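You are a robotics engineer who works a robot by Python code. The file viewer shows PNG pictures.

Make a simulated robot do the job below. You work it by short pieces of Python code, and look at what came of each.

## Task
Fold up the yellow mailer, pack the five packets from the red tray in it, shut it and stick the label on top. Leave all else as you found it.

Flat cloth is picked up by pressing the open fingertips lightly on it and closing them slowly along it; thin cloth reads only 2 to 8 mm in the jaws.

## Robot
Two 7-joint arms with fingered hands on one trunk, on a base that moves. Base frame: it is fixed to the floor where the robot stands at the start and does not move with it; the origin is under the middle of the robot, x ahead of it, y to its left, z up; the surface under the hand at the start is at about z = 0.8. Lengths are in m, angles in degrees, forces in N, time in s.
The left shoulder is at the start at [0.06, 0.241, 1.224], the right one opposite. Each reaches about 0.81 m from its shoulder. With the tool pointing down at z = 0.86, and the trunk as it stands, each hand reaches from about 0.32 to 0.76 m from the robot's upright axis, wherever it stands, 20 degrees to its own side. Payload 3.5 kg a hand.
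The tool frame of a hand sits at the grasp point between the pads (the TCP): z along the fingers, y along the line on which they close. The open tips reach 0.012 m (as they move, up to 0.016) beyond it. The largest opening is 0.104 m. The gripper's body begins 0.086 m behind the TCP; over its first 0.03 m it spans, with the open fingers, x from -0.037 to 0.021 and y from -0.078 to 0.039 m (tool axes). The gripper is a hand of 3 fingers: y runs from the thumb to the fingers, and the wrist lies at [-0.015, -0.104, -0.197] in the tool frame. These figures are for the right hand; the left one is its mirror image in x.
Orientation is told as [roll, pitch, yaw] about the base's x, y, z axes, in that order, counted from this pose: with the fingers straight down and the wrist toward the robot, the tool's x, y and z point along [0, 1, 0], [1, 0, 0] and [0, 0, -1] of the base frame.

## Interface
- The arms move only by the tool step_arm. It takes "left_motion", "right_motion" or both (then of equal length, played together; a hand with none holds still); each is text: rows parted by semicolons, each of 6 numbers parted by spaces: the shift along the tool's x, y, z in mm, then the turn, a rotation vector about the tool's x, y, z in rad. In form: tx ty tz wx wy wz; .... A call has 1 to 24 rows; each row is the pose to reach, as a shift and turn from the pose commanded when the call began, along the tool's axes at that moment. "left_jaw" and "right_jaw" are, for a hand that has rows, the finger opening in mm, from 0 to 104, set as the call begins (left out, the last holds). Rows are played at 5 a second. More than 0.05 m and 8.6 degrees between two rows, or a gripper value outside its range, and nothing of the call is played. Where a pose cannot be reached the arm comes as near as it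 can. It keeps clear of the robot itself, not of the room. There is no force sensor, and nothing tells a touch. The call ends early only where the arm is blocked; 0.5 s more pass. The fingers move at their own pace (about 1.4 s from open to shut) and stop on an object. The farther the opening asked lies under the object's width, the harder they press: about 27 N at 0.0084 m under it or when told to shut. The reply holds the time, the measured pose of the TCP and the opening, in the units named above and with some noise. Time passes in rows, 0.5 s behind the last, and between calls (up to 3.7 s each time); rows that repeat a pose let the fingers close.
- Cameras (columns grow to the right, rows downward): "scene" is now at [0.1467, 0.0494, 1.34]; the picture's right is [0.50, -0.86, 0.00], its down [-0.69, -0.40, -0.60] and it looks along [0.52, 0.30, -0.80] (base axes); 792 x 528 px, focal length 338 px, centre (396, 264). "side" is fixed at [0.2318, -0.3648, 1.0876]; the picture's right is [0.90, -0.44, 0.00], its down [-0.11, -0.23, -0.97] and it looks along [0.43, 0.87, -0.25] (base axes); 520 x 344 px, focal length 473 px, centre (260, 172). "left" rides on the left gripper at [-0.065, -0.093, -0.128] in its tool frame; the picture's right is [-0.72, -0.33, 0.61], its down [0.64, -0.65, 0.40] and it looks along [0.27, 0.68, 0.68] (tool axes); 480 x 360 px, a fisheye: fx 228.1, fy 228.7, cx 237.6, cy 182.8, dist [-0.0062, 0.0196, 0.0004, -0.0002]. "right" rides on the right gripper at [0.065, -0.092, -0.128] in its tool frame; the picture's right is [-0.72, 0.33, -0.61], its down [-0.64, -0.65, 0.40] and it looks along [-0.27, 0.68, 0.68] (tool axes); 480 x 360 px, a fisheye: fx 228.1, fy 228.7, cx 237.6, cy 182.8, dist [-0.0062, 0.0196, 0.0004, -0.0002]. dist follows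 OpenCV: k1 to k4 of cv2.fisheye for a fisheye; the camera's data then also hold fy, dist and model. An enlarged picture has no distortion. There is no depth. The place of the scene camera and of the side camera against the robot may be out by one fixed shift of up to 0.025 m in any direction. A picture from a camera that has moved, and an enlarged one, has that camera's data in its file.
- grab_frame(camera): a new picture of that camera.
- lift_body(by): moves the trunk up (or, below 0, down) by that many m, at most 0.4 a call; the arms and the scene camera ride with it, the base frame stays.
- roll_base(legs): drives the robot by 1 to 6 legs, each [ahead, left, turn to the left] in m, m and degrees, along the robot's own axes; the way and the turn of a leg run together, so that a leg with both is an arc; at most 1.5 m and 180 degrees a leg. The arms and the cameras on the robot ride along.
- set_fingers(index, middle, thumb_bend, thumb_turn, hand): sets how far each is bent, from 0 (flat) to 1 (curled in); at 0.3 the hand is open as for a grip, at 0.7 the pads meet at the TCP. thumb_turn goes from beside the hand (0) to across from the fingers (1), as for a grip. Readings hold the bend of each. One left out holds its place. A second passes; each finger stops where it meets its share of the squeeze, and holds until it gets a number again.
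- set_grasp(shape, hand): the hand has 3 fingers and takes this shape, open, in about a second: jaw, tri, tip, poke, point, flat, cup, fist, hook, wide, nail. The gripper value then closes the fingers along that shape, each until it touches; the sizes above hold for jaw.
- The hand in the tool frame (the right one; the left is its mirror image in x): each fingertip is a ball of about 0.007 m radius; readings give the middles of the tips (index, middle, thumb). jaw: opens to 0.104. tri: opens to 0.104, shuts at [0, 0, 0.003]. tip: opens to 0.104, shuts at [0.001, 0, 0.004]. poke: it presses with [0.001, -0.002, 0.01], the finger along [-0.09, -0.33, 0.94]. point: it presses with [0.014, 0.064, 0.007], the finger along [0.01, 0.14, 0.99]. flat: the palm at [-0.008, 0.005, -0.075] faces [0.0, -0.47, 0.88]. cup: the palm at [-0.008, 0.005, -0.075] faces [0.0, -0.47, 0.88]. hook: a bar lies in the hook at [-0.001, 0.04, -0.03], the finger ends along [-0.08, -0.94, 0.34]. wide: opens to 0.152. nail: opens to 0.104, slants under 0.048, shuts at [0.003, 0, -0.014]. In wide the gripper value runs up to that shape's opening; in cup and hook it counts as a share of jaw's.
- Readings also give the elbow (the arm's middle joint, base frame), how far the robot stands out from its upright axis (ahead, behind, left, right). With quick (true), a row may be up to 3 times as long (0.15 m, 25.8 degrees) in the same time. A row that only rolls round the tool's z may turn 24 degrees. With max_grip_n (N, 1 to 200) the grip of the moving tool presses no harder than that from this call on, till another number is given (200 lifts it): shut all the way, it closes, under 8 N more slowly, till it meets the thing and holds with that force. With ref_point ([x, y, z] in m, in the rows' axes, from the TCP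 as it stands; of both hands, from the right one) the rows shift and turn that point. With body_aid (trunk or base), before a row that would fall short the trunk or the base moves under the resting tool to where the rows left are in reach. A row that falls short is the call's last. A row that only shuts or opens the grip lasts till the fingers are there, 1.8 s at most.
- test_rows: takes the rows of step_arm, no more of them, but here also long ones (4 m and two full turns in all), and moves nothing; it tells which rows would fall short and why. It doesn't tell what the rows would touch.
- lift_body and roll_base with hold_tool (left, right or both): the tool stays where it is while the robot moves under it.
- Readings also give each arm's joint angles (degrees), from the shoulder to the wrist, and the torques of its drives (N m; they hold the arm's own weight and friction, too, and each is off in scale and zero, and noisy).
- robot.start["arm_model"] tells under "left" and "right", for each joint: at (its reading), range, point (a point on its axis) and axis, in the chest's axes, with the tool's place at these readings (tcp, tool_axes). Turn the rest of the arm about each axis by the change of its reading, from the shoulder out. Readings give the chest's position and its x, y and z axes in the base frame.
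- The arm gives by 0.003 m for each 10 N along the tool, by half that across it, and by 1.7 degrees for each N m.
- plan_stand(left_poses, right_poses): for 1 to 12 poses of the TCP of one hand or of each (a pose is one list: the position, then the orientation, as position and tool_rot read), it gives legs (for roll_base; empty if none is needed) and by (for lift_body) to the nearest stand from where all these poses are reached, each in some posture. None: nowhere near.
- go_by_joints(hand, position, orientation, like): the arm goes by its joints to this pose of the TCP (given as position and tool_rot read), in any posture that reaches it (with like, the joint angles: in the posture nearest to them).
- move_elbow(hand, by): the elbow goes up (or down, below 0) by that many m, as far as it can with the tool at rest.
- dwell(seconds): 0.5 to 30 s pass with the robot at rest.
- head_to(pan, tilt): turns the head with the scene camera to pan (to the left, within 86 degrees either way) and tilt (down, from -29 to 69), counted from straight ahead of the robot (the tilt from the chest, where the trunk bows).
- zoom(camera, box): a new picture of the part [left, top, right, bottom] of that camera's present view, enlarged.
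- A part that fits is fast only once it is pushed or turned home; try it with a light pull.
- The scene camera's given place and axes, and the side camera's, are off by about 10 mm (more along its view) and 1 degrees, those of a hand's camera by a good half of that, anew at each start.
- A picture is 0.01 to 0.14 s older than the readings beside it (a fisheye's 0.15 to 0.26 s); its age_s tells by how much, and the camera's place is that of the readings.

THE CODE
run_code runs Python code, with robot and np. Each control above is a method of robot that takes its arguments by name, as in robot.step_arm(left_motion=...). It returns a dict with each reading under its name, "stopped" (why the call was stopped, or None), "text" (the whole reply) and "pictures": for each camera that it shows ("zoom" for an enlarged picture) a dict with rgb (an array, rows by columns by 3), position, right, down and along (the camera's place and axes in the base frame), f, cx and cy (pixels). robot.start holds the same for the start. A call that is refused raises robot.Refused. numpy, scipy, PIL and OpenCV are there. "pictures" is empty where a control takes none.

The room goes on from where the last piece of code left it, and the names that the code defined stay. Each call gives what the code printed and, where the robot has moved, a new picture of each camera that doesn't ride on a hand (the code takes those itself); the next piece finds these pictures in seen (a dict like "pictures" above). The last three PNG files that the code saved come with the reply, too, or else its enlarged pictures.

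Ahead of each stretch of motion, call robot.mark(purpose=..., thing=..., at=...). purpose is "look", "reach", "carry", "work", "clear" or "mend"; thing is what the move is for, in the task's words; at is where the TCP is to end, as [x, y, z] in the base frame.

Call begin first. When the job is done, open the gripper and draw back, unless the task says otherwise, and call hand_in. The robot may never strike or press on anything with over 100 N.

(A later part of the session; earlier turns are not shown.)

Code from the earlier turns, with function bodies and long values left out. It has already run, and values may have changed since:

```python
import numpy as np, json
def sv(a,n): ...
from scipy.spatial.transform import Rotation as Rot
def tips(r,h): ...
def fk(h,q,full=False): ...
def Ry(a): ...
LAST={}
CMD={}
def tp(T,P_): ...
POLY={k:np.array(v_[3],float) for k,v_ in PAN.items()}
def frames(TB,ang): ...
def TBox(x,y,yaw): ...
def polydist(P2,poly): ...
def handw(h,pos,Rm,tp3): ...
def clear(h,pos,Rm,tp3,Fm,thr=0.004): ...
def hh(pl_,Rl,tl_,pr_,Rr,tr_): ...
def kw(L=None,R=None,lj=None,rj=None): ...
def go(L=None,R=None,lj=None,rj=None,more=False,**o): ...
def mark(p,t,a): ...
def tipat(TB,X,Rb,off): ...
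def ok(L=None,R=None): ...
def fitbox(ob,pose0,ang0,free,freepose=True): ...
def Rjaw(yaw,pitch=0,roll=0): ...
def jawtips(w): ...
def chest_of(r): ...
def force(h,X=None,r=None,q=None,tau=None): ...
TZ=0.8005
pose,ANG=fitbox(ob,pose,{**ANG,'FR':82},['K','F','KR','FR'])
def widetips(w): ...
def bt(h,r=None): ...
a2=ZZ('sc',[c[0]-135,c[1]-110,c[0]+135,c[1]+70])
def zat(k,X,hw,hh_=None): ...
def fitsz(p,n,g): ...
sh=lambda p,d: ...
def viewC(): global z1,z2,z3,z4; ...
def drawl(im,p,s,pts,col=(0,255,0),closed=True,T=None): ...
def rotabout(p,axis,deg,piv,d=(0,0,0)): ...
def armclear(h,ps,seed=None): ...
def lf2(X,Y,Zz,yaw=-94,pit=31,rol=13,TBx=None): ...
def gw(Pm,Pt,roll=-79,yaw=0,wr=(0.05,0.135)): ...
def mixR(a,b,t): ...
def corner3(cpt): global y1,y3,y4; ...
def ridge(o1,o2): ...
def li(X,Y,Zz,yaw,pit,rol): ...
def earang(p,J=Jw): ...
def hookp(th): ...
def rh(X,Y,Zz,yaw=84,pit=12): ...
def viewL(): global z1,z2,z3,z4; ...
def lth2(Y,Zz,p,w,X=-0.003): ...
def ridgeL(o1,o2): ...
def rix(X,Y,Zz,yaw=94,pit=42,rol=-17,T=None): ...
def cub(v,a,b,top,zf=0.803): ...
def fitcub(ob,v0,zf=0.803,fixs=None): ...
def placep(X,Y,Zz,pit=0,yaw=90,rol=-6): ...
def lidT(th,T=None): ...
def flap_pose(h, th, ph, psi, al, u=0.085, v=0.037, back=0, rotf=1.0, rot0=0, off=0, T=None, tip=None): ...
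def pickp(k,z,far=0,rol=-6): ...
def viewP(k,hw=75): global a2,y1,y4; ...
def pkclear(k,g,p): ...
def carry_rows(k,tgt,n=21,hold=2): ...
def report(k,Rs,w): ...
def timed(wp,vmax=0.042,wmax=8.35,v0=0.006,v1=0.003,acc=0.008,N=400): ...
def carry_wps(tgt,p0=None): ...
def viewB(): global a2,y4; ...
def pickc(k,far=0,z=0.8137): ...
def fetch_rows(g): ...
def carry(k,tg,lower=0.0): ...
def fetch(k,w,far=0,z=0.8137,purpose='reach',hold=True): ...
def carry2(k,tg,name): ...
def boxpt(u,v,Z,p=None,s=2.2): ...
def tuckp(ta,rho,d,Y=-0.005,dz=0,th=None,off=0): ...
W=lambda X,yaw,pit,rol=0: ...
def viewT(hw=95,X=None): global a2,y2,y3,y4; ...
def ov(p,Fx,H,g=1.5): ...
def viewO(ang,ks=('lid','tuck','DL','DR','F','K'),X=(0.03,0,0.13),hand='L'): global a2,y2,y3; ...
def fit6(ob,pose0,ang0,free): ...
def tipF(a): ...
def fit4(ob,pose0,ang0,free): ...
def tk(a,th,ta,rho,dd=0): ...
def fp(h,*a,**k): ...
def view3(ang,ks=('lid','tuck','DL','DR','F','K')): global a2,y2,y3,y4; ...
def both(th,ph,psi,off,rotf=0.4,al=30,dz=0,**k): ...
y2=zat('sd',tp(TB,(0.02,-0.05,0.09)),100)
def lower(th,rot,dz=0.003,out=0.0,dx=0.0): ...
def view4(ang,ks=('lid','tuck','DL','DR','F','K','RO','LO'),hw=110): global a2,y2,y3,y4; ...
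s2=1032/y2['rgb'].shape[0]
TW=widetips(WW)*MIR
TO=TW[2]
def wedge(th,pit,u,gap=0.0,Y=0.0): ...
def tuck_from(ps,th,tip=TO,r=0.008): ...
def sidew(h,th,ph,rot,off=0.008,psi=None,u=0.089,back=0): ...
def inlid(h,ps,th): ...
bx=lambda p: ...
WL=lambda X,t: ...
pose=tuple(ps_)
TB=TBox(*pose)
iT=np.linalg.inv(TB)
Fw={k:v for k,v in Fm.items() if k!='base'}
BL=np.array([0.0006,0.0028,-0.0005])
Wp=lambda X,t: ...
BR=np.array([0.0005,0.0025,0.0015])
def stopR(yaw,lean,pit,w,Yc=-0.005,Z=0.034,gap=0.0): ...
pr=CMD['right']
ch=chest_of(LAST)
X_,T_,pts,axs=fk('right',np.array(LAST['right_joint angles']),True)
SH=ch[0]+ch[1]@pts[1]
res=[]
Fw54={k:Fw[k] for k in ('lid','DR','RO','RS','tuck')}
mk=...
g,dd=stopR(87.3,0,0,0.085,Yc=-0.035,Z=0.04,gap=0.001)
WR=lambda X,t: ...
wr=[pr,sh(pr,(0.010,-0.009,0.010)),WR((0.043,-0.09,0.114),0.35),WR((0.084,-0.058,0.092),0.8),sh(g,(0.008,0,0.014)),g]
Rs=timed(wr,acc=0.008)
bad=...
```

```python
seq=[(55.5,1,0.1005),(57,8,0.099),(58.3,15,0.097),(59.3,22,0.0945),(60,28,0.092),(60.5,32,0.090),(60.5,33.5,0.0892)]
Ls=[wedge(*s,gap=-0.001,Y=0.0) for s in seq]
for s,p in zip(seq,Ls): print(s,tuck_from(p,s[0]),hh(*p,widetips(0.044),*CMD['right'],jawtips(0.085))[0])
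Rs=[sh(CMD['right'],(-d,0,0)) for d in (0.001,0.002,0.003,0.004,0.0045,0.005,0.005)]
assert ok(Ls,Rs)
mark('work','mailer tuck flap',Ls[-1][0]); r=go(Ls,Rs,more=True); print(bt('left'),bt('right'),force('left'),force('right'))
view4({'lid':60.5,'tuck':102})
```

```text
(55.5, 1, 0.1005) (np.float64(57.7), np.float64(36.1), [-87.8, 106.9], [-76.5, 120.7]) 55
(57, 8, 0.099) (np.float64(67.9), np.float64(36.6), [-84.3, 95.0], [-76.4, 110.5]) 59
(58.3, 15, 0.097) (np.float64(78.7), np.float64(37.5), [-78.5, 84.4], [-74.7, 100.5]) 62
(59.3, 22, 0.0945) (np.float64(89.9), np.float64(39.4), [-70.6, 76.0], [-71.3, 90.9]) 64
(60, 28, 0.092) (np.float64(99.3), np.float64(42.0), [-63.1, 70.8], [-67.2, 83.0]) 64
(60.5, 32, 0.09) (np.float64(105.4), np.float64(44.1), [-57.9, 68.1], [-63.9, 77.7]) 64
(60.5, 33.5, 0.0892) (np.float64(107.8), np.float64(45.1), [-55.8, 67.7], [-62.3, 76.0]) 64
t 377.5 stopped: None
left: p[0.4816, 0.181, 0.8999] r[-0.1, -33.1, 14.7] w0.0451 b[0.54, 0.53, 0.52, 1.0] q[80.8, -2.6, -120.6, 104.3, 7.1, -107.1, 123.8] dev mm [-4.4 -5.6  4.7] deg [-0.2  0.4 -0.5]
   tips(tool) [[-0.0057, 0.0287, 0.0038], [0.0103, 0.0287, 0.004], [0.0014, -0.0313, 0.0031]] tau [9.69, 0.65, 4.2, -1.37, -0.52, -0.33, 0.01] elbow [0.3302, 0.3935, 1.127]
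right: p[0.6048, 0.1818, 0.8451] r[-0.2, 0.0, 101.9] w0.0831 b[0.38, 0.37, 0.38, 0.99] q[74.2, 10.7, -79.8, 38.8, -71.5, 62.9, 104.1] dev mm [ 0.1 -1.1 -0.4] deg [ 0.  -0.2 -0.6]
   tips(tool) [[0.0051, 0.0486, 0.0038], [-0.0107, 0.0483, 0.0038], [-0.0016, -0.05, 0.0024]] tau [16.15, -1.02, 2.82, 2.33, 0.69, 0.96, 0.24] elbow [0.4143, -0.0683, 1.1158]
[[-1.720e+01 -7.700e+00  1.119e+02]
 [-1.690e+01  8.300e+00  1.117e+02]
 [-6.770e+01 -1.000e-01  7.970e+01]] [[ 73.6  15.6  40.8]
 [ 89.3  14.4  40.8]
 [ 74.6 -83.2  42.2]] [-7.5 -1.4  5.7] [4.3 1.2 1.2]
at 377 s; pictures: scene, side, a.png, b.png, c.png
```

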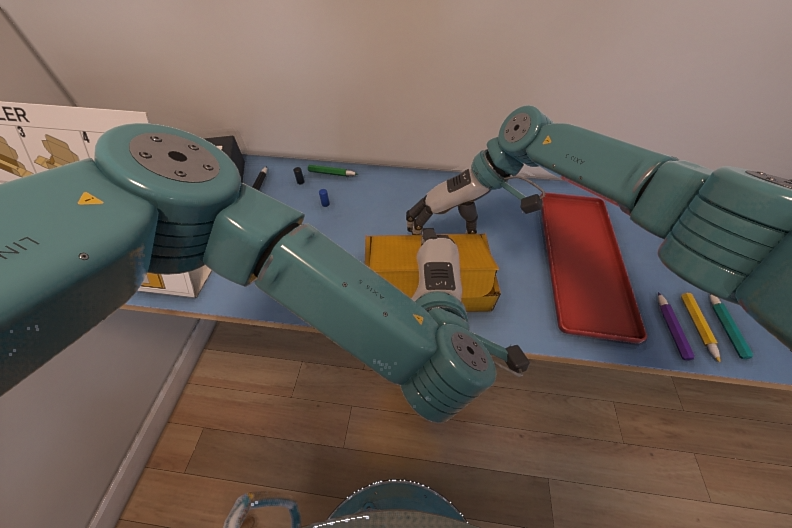

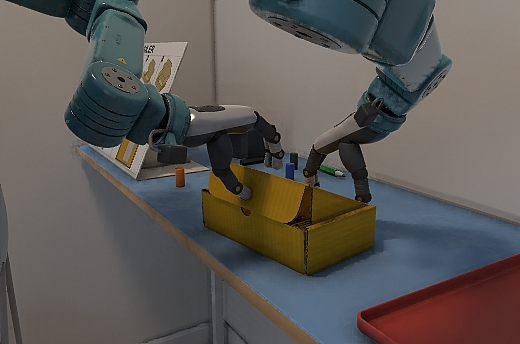

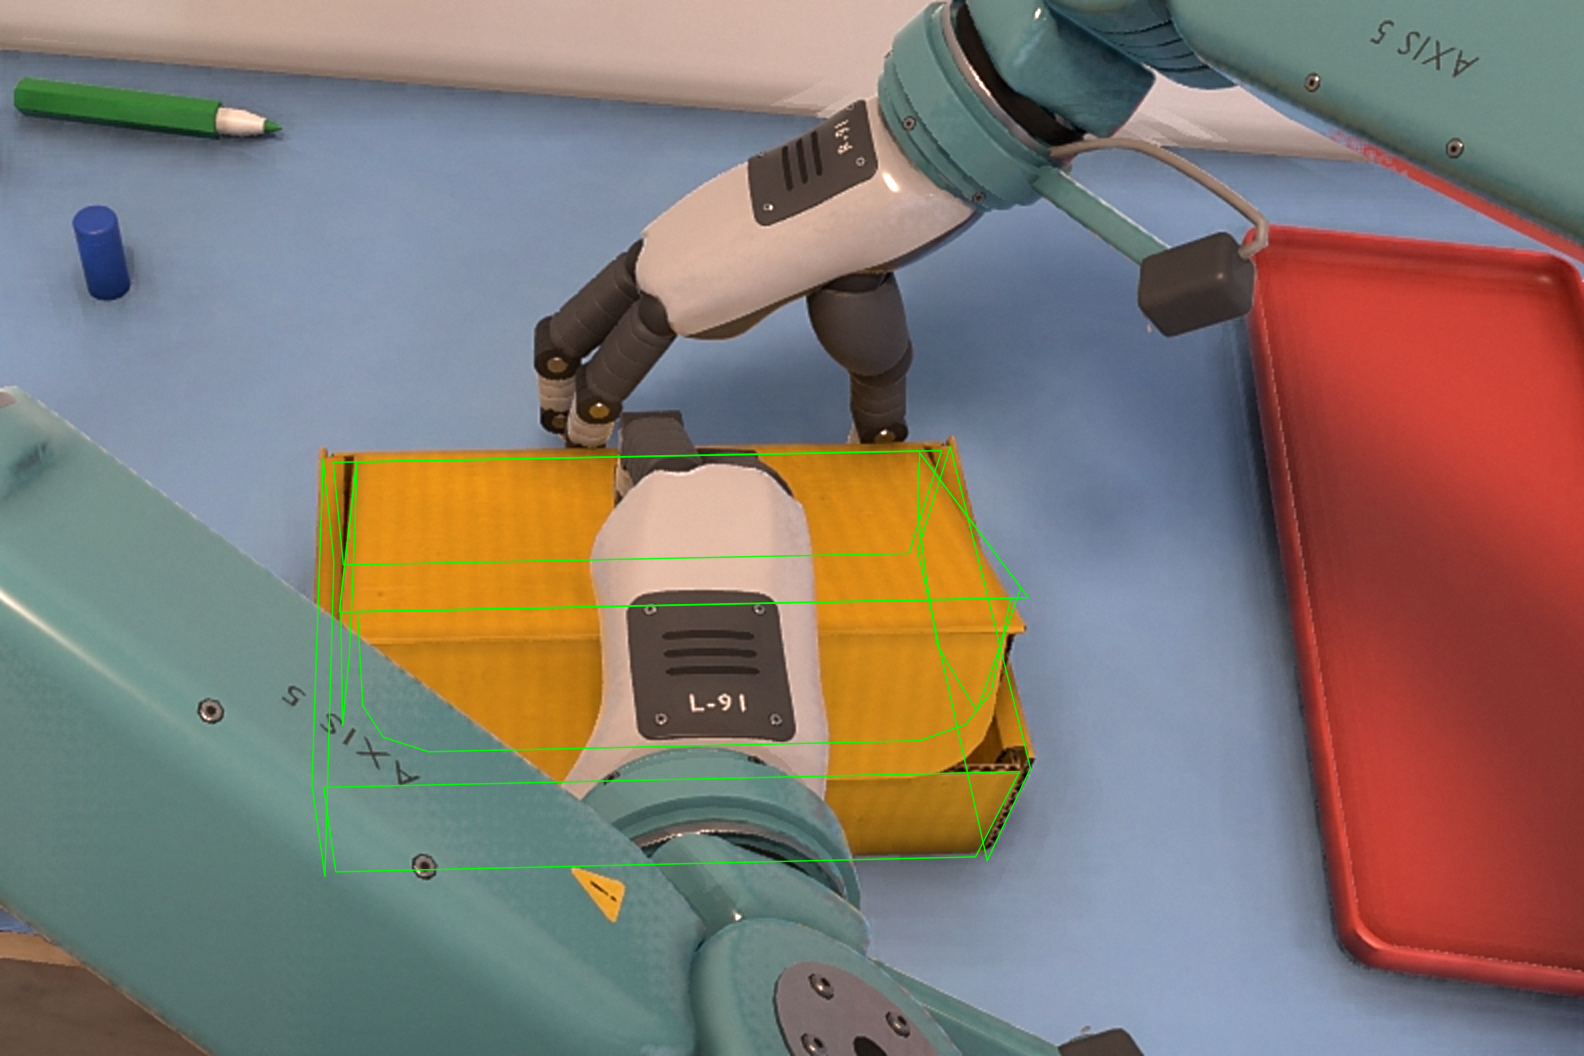

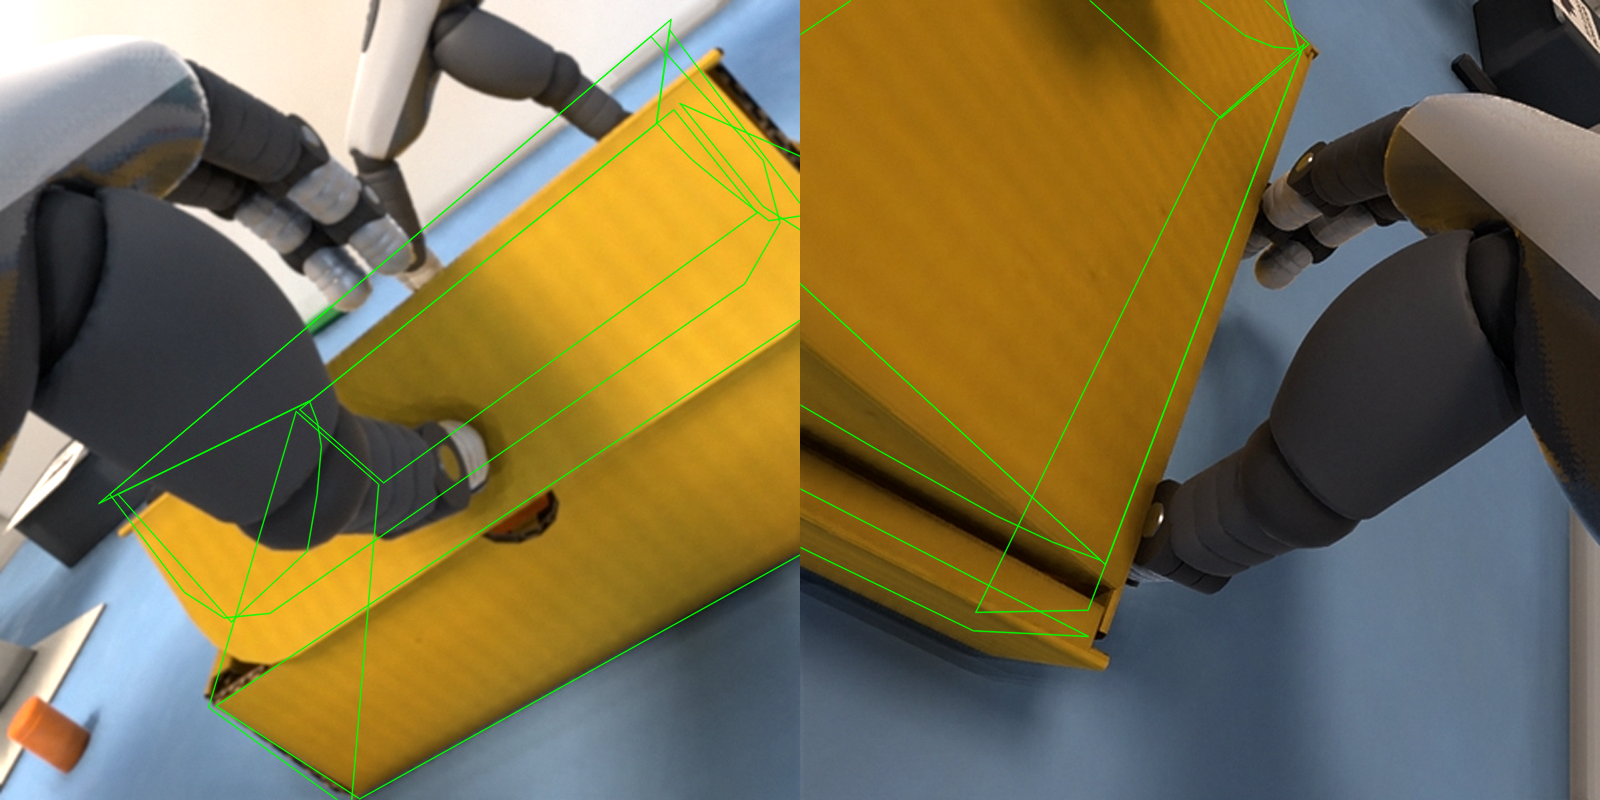

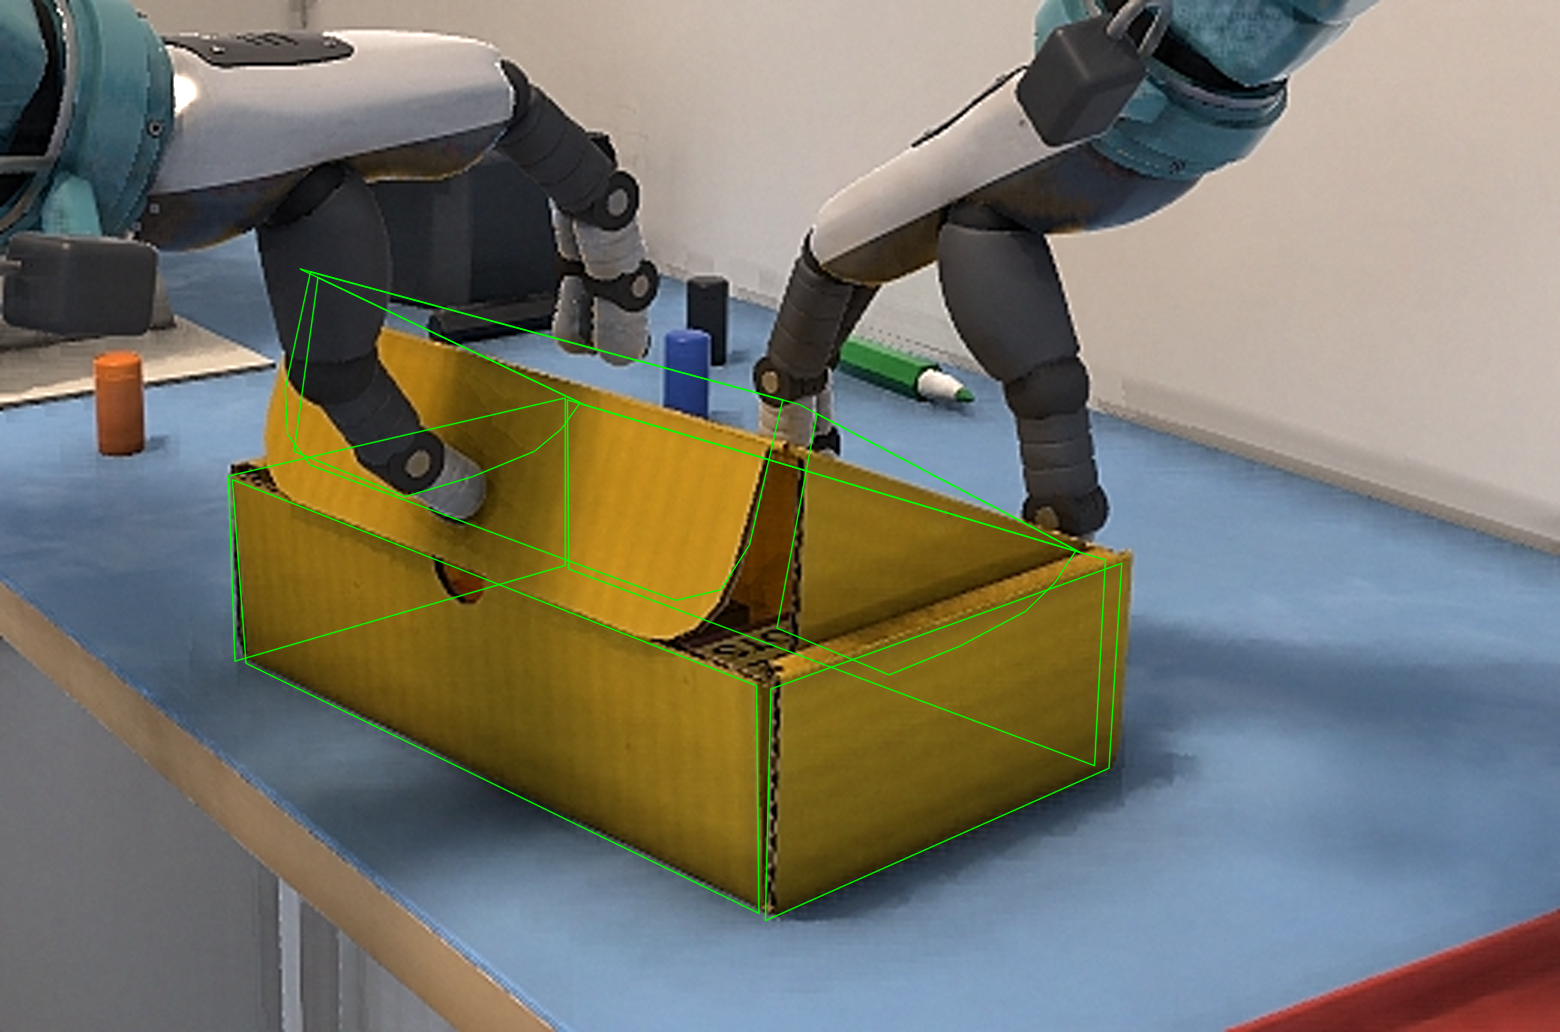

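```python
z1=zat('sd',tp(TB,(-0.063,-0.075,0.06)),30); z2=zat('L',tp(TB,(-0.063,0.0,0.06)),35); z3=zat('L',tp(TB,(-0.063,0.08,0.06)),35); z4=zat('sc',tp(TB,(-0.063,-0.08,0.06)),25)
sv(np.hstack([fitsz(z1,800,1.9)[:,150:1100],fitsz(z4,800,1.5)[:,150:1050]]),'a.png'); sv(np.hstack([fitsz(z2,800,1.5),fitsz(z3,800,1.5)]),'b.png')
ob=[(a2,2,1026,630,'lid',(0.124,-0.098,0)),(a2,2,987,852,'RO',(-0.001,-0.065,-0.0015)),(a2,2,1036,759,'RO',(0.0585,-0.065,-0.0015)),(a2,2,321,451,'LO',(0.0585,-0.065,-0.0015)),(a2,2,954,438,'RO',(0.0585,0.065,-0.0015)),
(y2,s2,1132,553,'RO',(0.0585,0.065,-0.0015)),(y2,s2,772,913,'RO',(-0.001,-0.065,-0.0015)),(y2,s2,797,447,'lid',(0.124,-0.098,0)),(y2,s2,662,641,'tuck',(0.052,-0.073,0)),(y2,s2,238,660,'LO',(-0.001,0.065,-0.0015))]
ps_,an=fitbox(ob,pose,{**ANG,'lid':66,'tuck':95},['lid','tuck'])
Fx=frames(TBox(*ps_),an); iT2=np.linalg.inv(TBox(*ps_)); print((iT2@np.r_[tp(Fx['tuck'],[0.052,0,0]),1])[:3],(iT2@np.r_[tp(Fx['F'],[0.057,0,0]),1])[:3],(np.linalg.inv(Fx['tuck'])@np.r_[tips(LAST,'left')[2],1])[:3])
```

```text
pose [ 0.5253  0.1948 15.1091] {'F': 87.5, 'FR': 91.0, 'FL': 91.0, 'K': 90.7, 'lid': 65.7, 'DR': 93.4, 'KR': 91.0, 'KL': 91.0, 'RO': 90.0, 'RS': 90.0, 'RI': 90.0, 'DL': 87.3, 'LO': 90.0, 'LS': 90.0, 'LI': 90.0, 'tuck': 95.1} res [1.3 1.2 0.8 1.1 0.2 1.  2.5 1.  0.3 0.3]
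[-6.73312981e-02 -4.16333634e-17  5.93261587e-02] [-6.59863051e-02 -1.38777878e-17  5.84457486e-02] [ 0.03361336 -0.00037496 -0.00928255]
at 377 s; pictures: a.png, b.png
```

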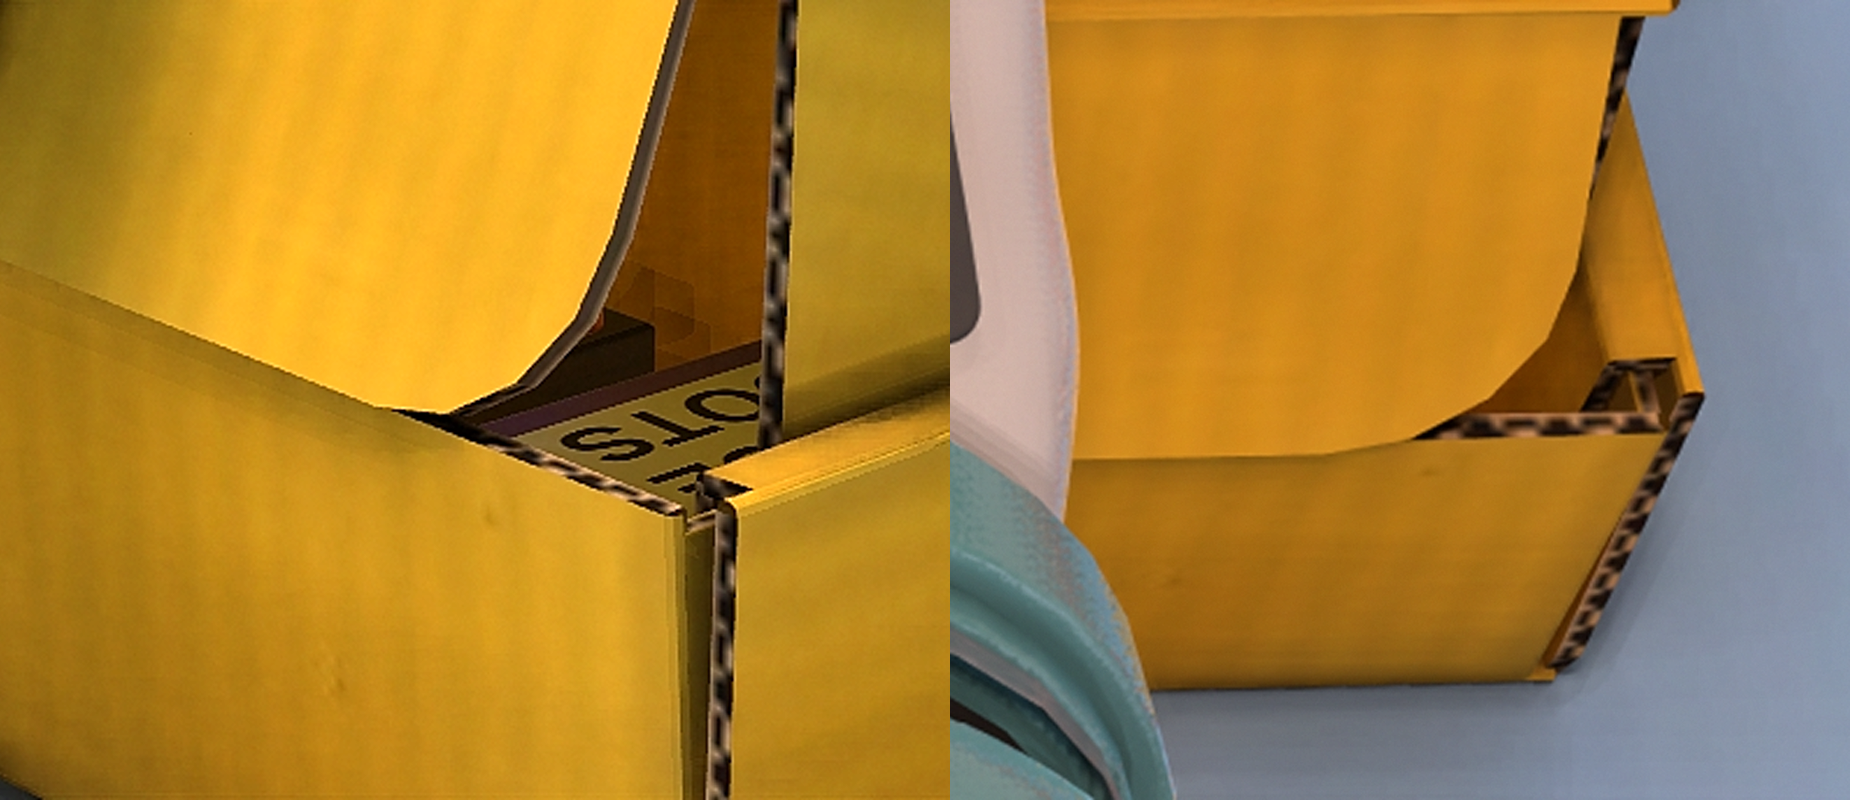

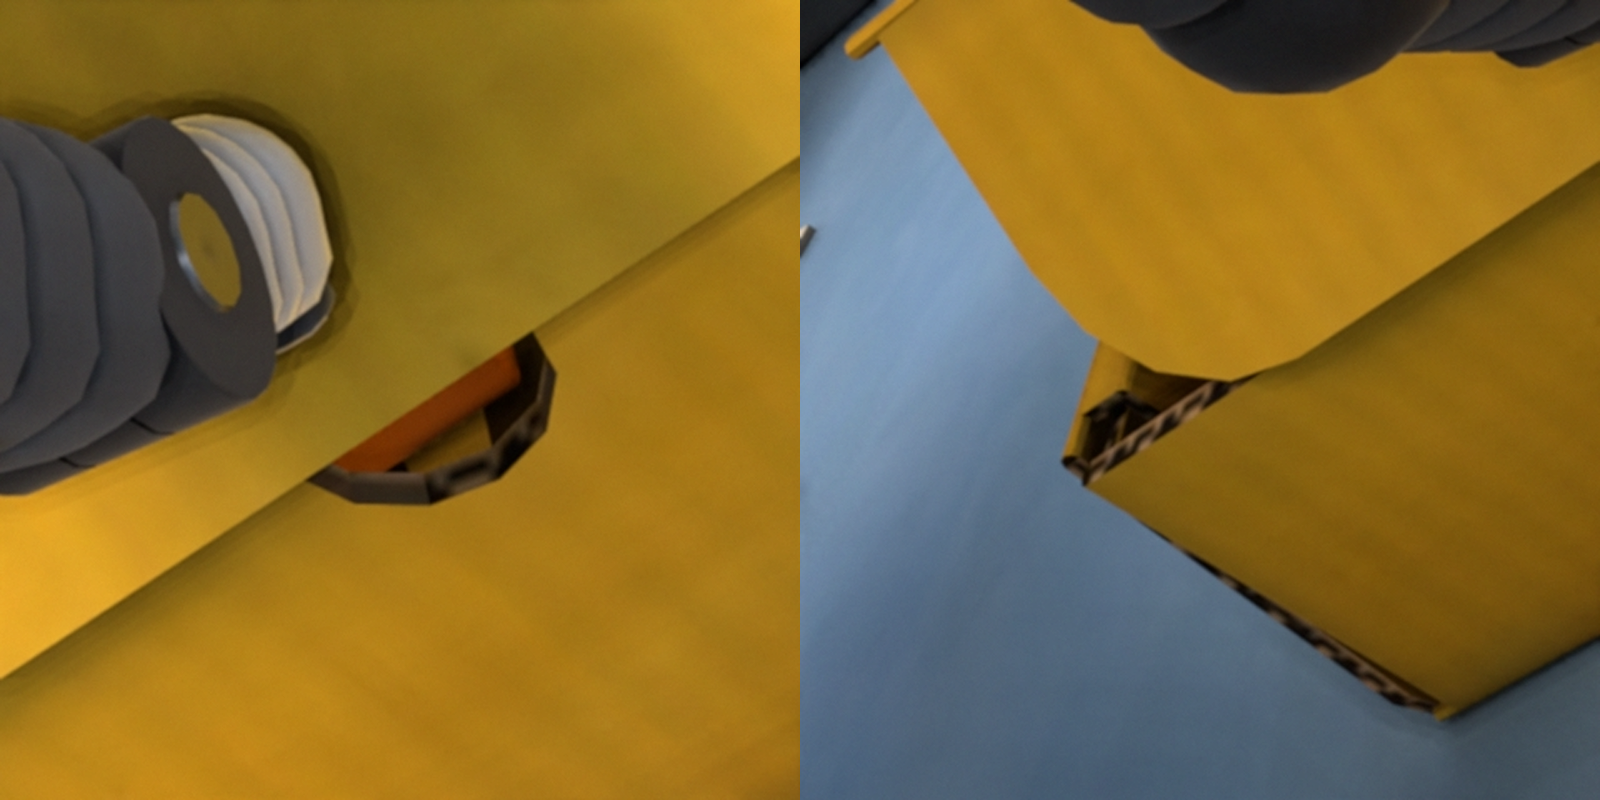

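```python
p0=CMD['left']; Ls=[sh(p0,d) for d in ((0.0007,0,0.003),(0.003,0,0.0055),(0.0055,0,0.0062))]
mark('work','mailer tuck flap',Ls[-1][0]); r=go(Ls,None,more=True); print(bt('left'),force('left'),force('right'))
pose=tuple(ps_); TB=TBox(*pose); iT=np.linalg.inv(TB)
def viewZ():
    global z1,z2,z4,y2
    z1=zat('sd',tp(TB,(-0.063,-0.075,0.06)),30); z2=zat('L',tp(TB,(-0.063,0.0,0.06)),45); z4=zat('sc',tp(TB,(-0.063,-0.08,0.06)),25); y2=zat('sd',tp(TB,(0.0,-0.05,0.07)),100)
    sv(np.hstack([fitsz(z1,800,1.9)[:,150:1100],fitsz(z4,800,1.5)[:,150:1050]]),'a.png'); sv(np.hstack([fitsz(z2,800,1.5),fitsz(y2,800,1.7)[:,100:1000]]),'b.png')
viewZ()
```

```text
t 378.6 stopped: None
left: p[0.4873, 0.1841, 0.9026] r[-0.1, -33.3, 14.7] w0.0441 b[0.54, 0.53, 0.53, 1.0] q[79.5, -1.1, -118.3, 104.1, 4.9, -106.6, 120.8] dev mm [-4.  -4.   1.2] deg [-0.1  0.2 -0.5]
   tips(tool) [[-0.0057, 0.0287, 0.0038], [0.0103, 0.0287, 0.004], [-0.0005, -0.03, 0.0025]] tau [11.08, -0.03, 4.97, -0.3, -1.09, -0.6, 0.1] elbow [0.328, 0.4003, 1.1225]
right: p[0.605, 0.1817, 0.8463] r[-0.1, 0.0, 101.9] w0.0849 b[0.4, 0.4, 0.36, 0.99] q[74.3, 10.8, -79.8, 39.0, -71.5, 63.0, 104.4] dev mm [ 0.3 -1.2  0.8] deg [ 0.  -0.1 -0.6]
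   tips(tool) [[0.005, 0.0445, 0.0045], [-0.0105, 0.0461, 0.0032], [-0.0006, -0.0438, 0.005]] tau [15.53, -0.32, 2.33, 1.85, 0.53, 1.1, 0.16] elbow [0.416, -0.0672, 1.1154]
[[-10.9  -6.2 114.7]
 [-10.6   9.8 114.5]
 [-60.6  -0.5  83.5]] [-5.  -1.2  1.1] [4.4 2.2 2.2]
at 379 s; pictures: scene, side, a.png, b.png
```

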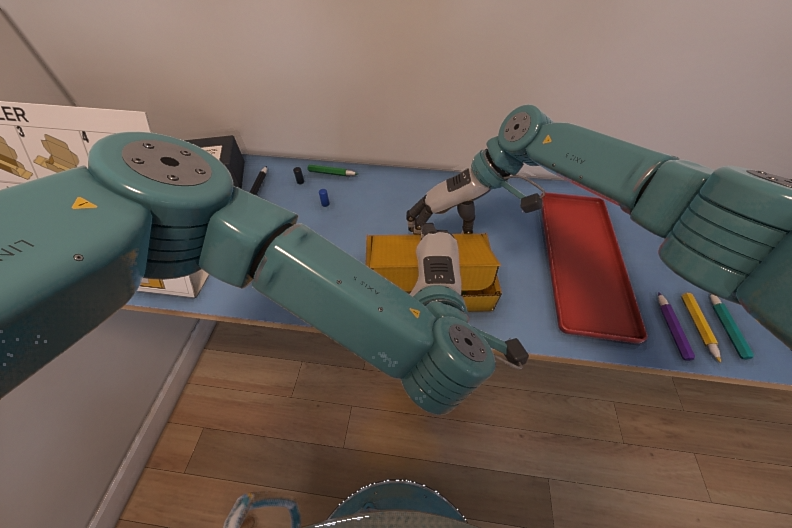

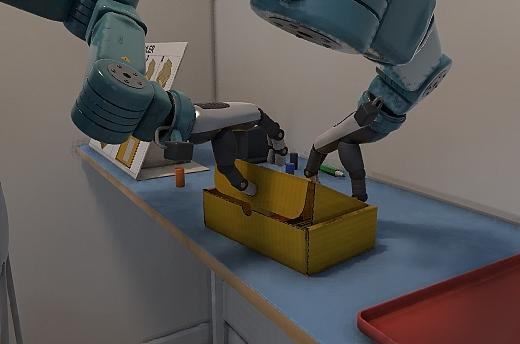

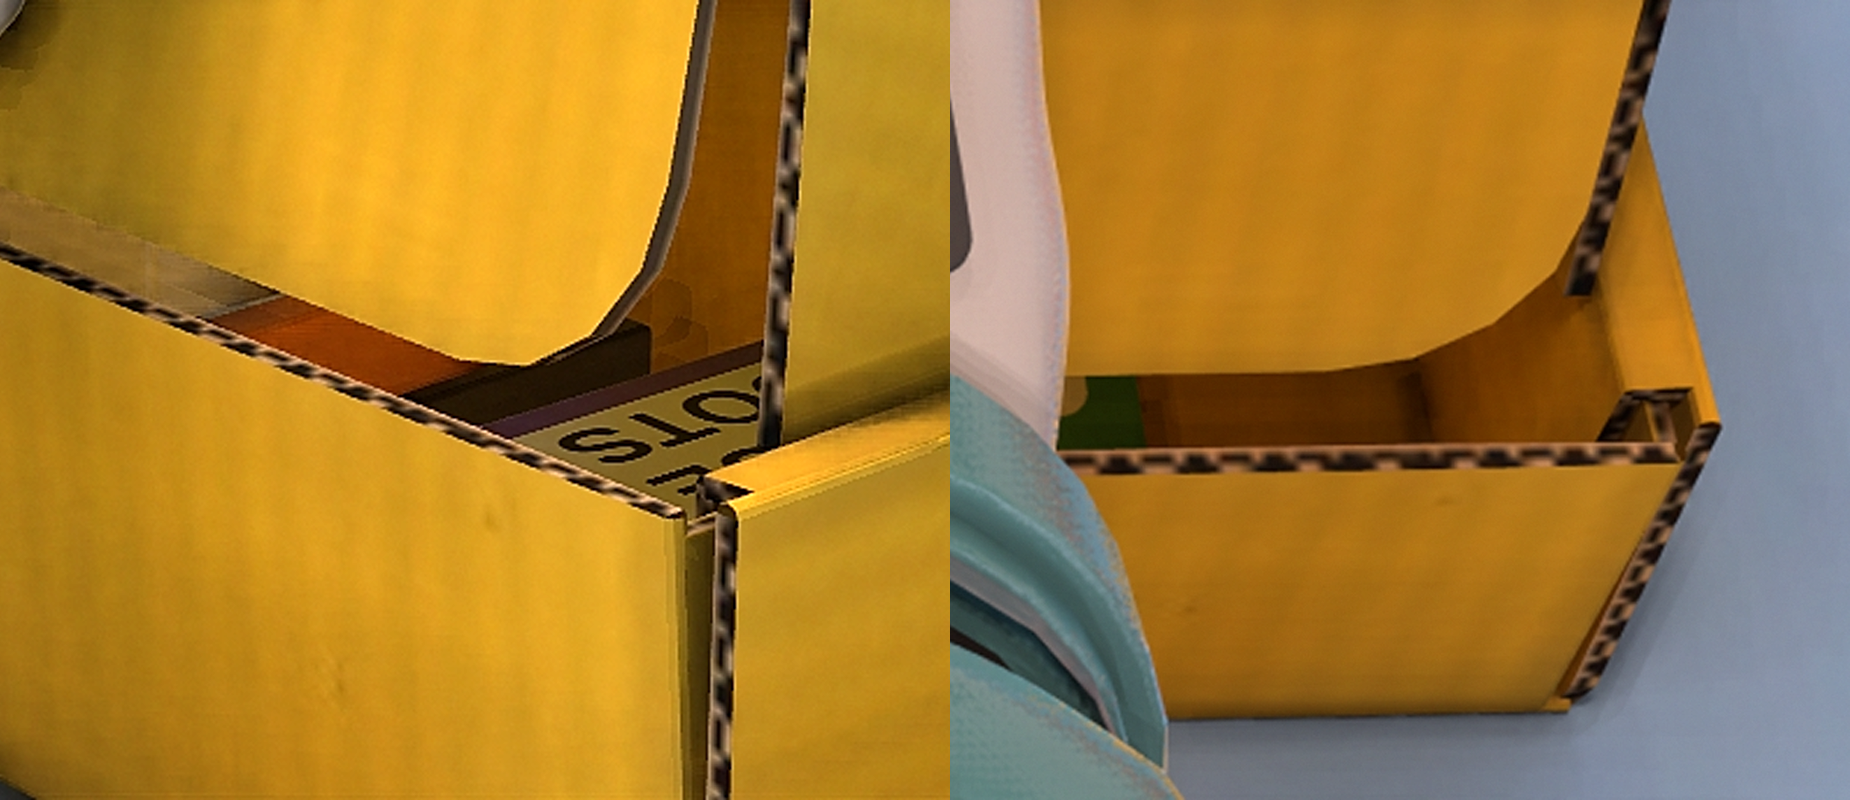

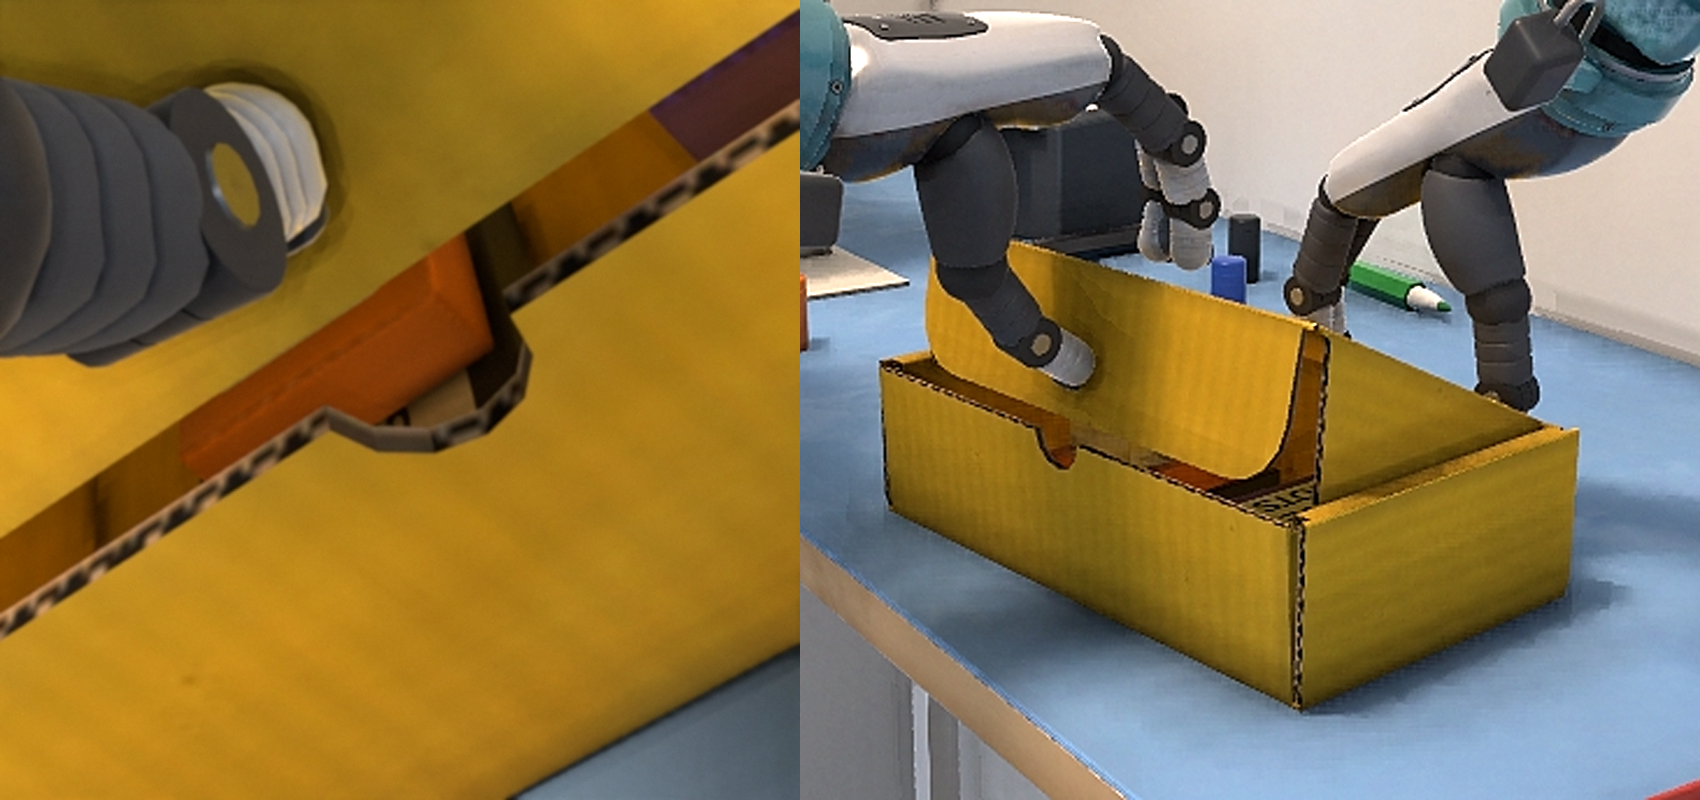

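```python
p0=CMD['left']; th0=p0[0]+p0[1]@TO
def thm(dx,dz,dp):
    Rr=Rot.from_rotvec(-TB[:3,1]*np.radians(dp)).as_matrix()@p0[1]; return (th0+TB[:3,:3]@[dx,0,dz]-Rr@TO,Rr)
Ls=[thm(*s) for s in ((0,-0.003,-1),(-0.0005,-0.008,-4),(-0.0015,-0.0125,-8),(-0.0028,-0.016,-12))]
print([(iT@np.r_[Ls[-1][0]-BL+Ls[-1][1]@t,1])[:3].round(4) for t in TW]); assert ok(Ls,None)
mark('work','mailer tuck flap',Ls[-1][0]); r=go(Ls,None,more=True); print(bt('left'),force('left'),force('right')); viewZ()
```

```text
[array([-0.0069, -0.0062,  0.0874]), array([-0.0056,  0.0108,  0.0869]), array([-0.0622, -0.0002,  0.0662])]
t 380.1 stopped: None
left: p[0.4907, 0.1828, 0.8821] r[-0.1, -22.0, 14.9] w0.0464 b[0.54, 0.53, 0.53, 1.0] q[78.8, 2.2, -112.6, 102.8, 12.9, -98.3, 116.4] dev mm [-1.3 -5.5  2.1] deg [ 0.  -0.5 -0.3]
   tips(tool) [[-0.0057, 0.0287, 0.0038], [0.0106, 0.0303, 0.0041], [0.0001, -0.0335, 0.0028]] tau [10.54, 0.54, 4.37, 0.36, -0.58, -0.26, -0.01] elbow [0.3231, 0.4179, 1.1195]
right: p[0.6058, 0.1819, 0.8451] r[-0.1, -0.1, 101.9] w0.0845 b[0.39, 0.38, 0.37, 0.99] q[74.3, 10.8, -79.8, 39.0, -71.5, 63.0, 104.3] dev mm [ 1.1 -1.  -0.4] deg [ 0.1 -0.1 -0.6]
   tips(tool) [[0.0042, 0.0474, 0.0037], [-0.0113, 0.0476, 0.0046], [-0.0008, -0.0471, 0.0044]] tau [15.76, -0.38, 2.94, 2.67, 0.66, 0.87, 0.2] elbow [0.4199, -0.0674, 1.112]
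[[ -8.5  -8.4  88.8]
 [ -6.9   7.9  89.1]
 [-66.5  -2.4  66.5]] [-3.1 -1.2  3.5] [4.1 1.  1.6]
at 380 s; pictures: scene, side, a.png, b.png
```

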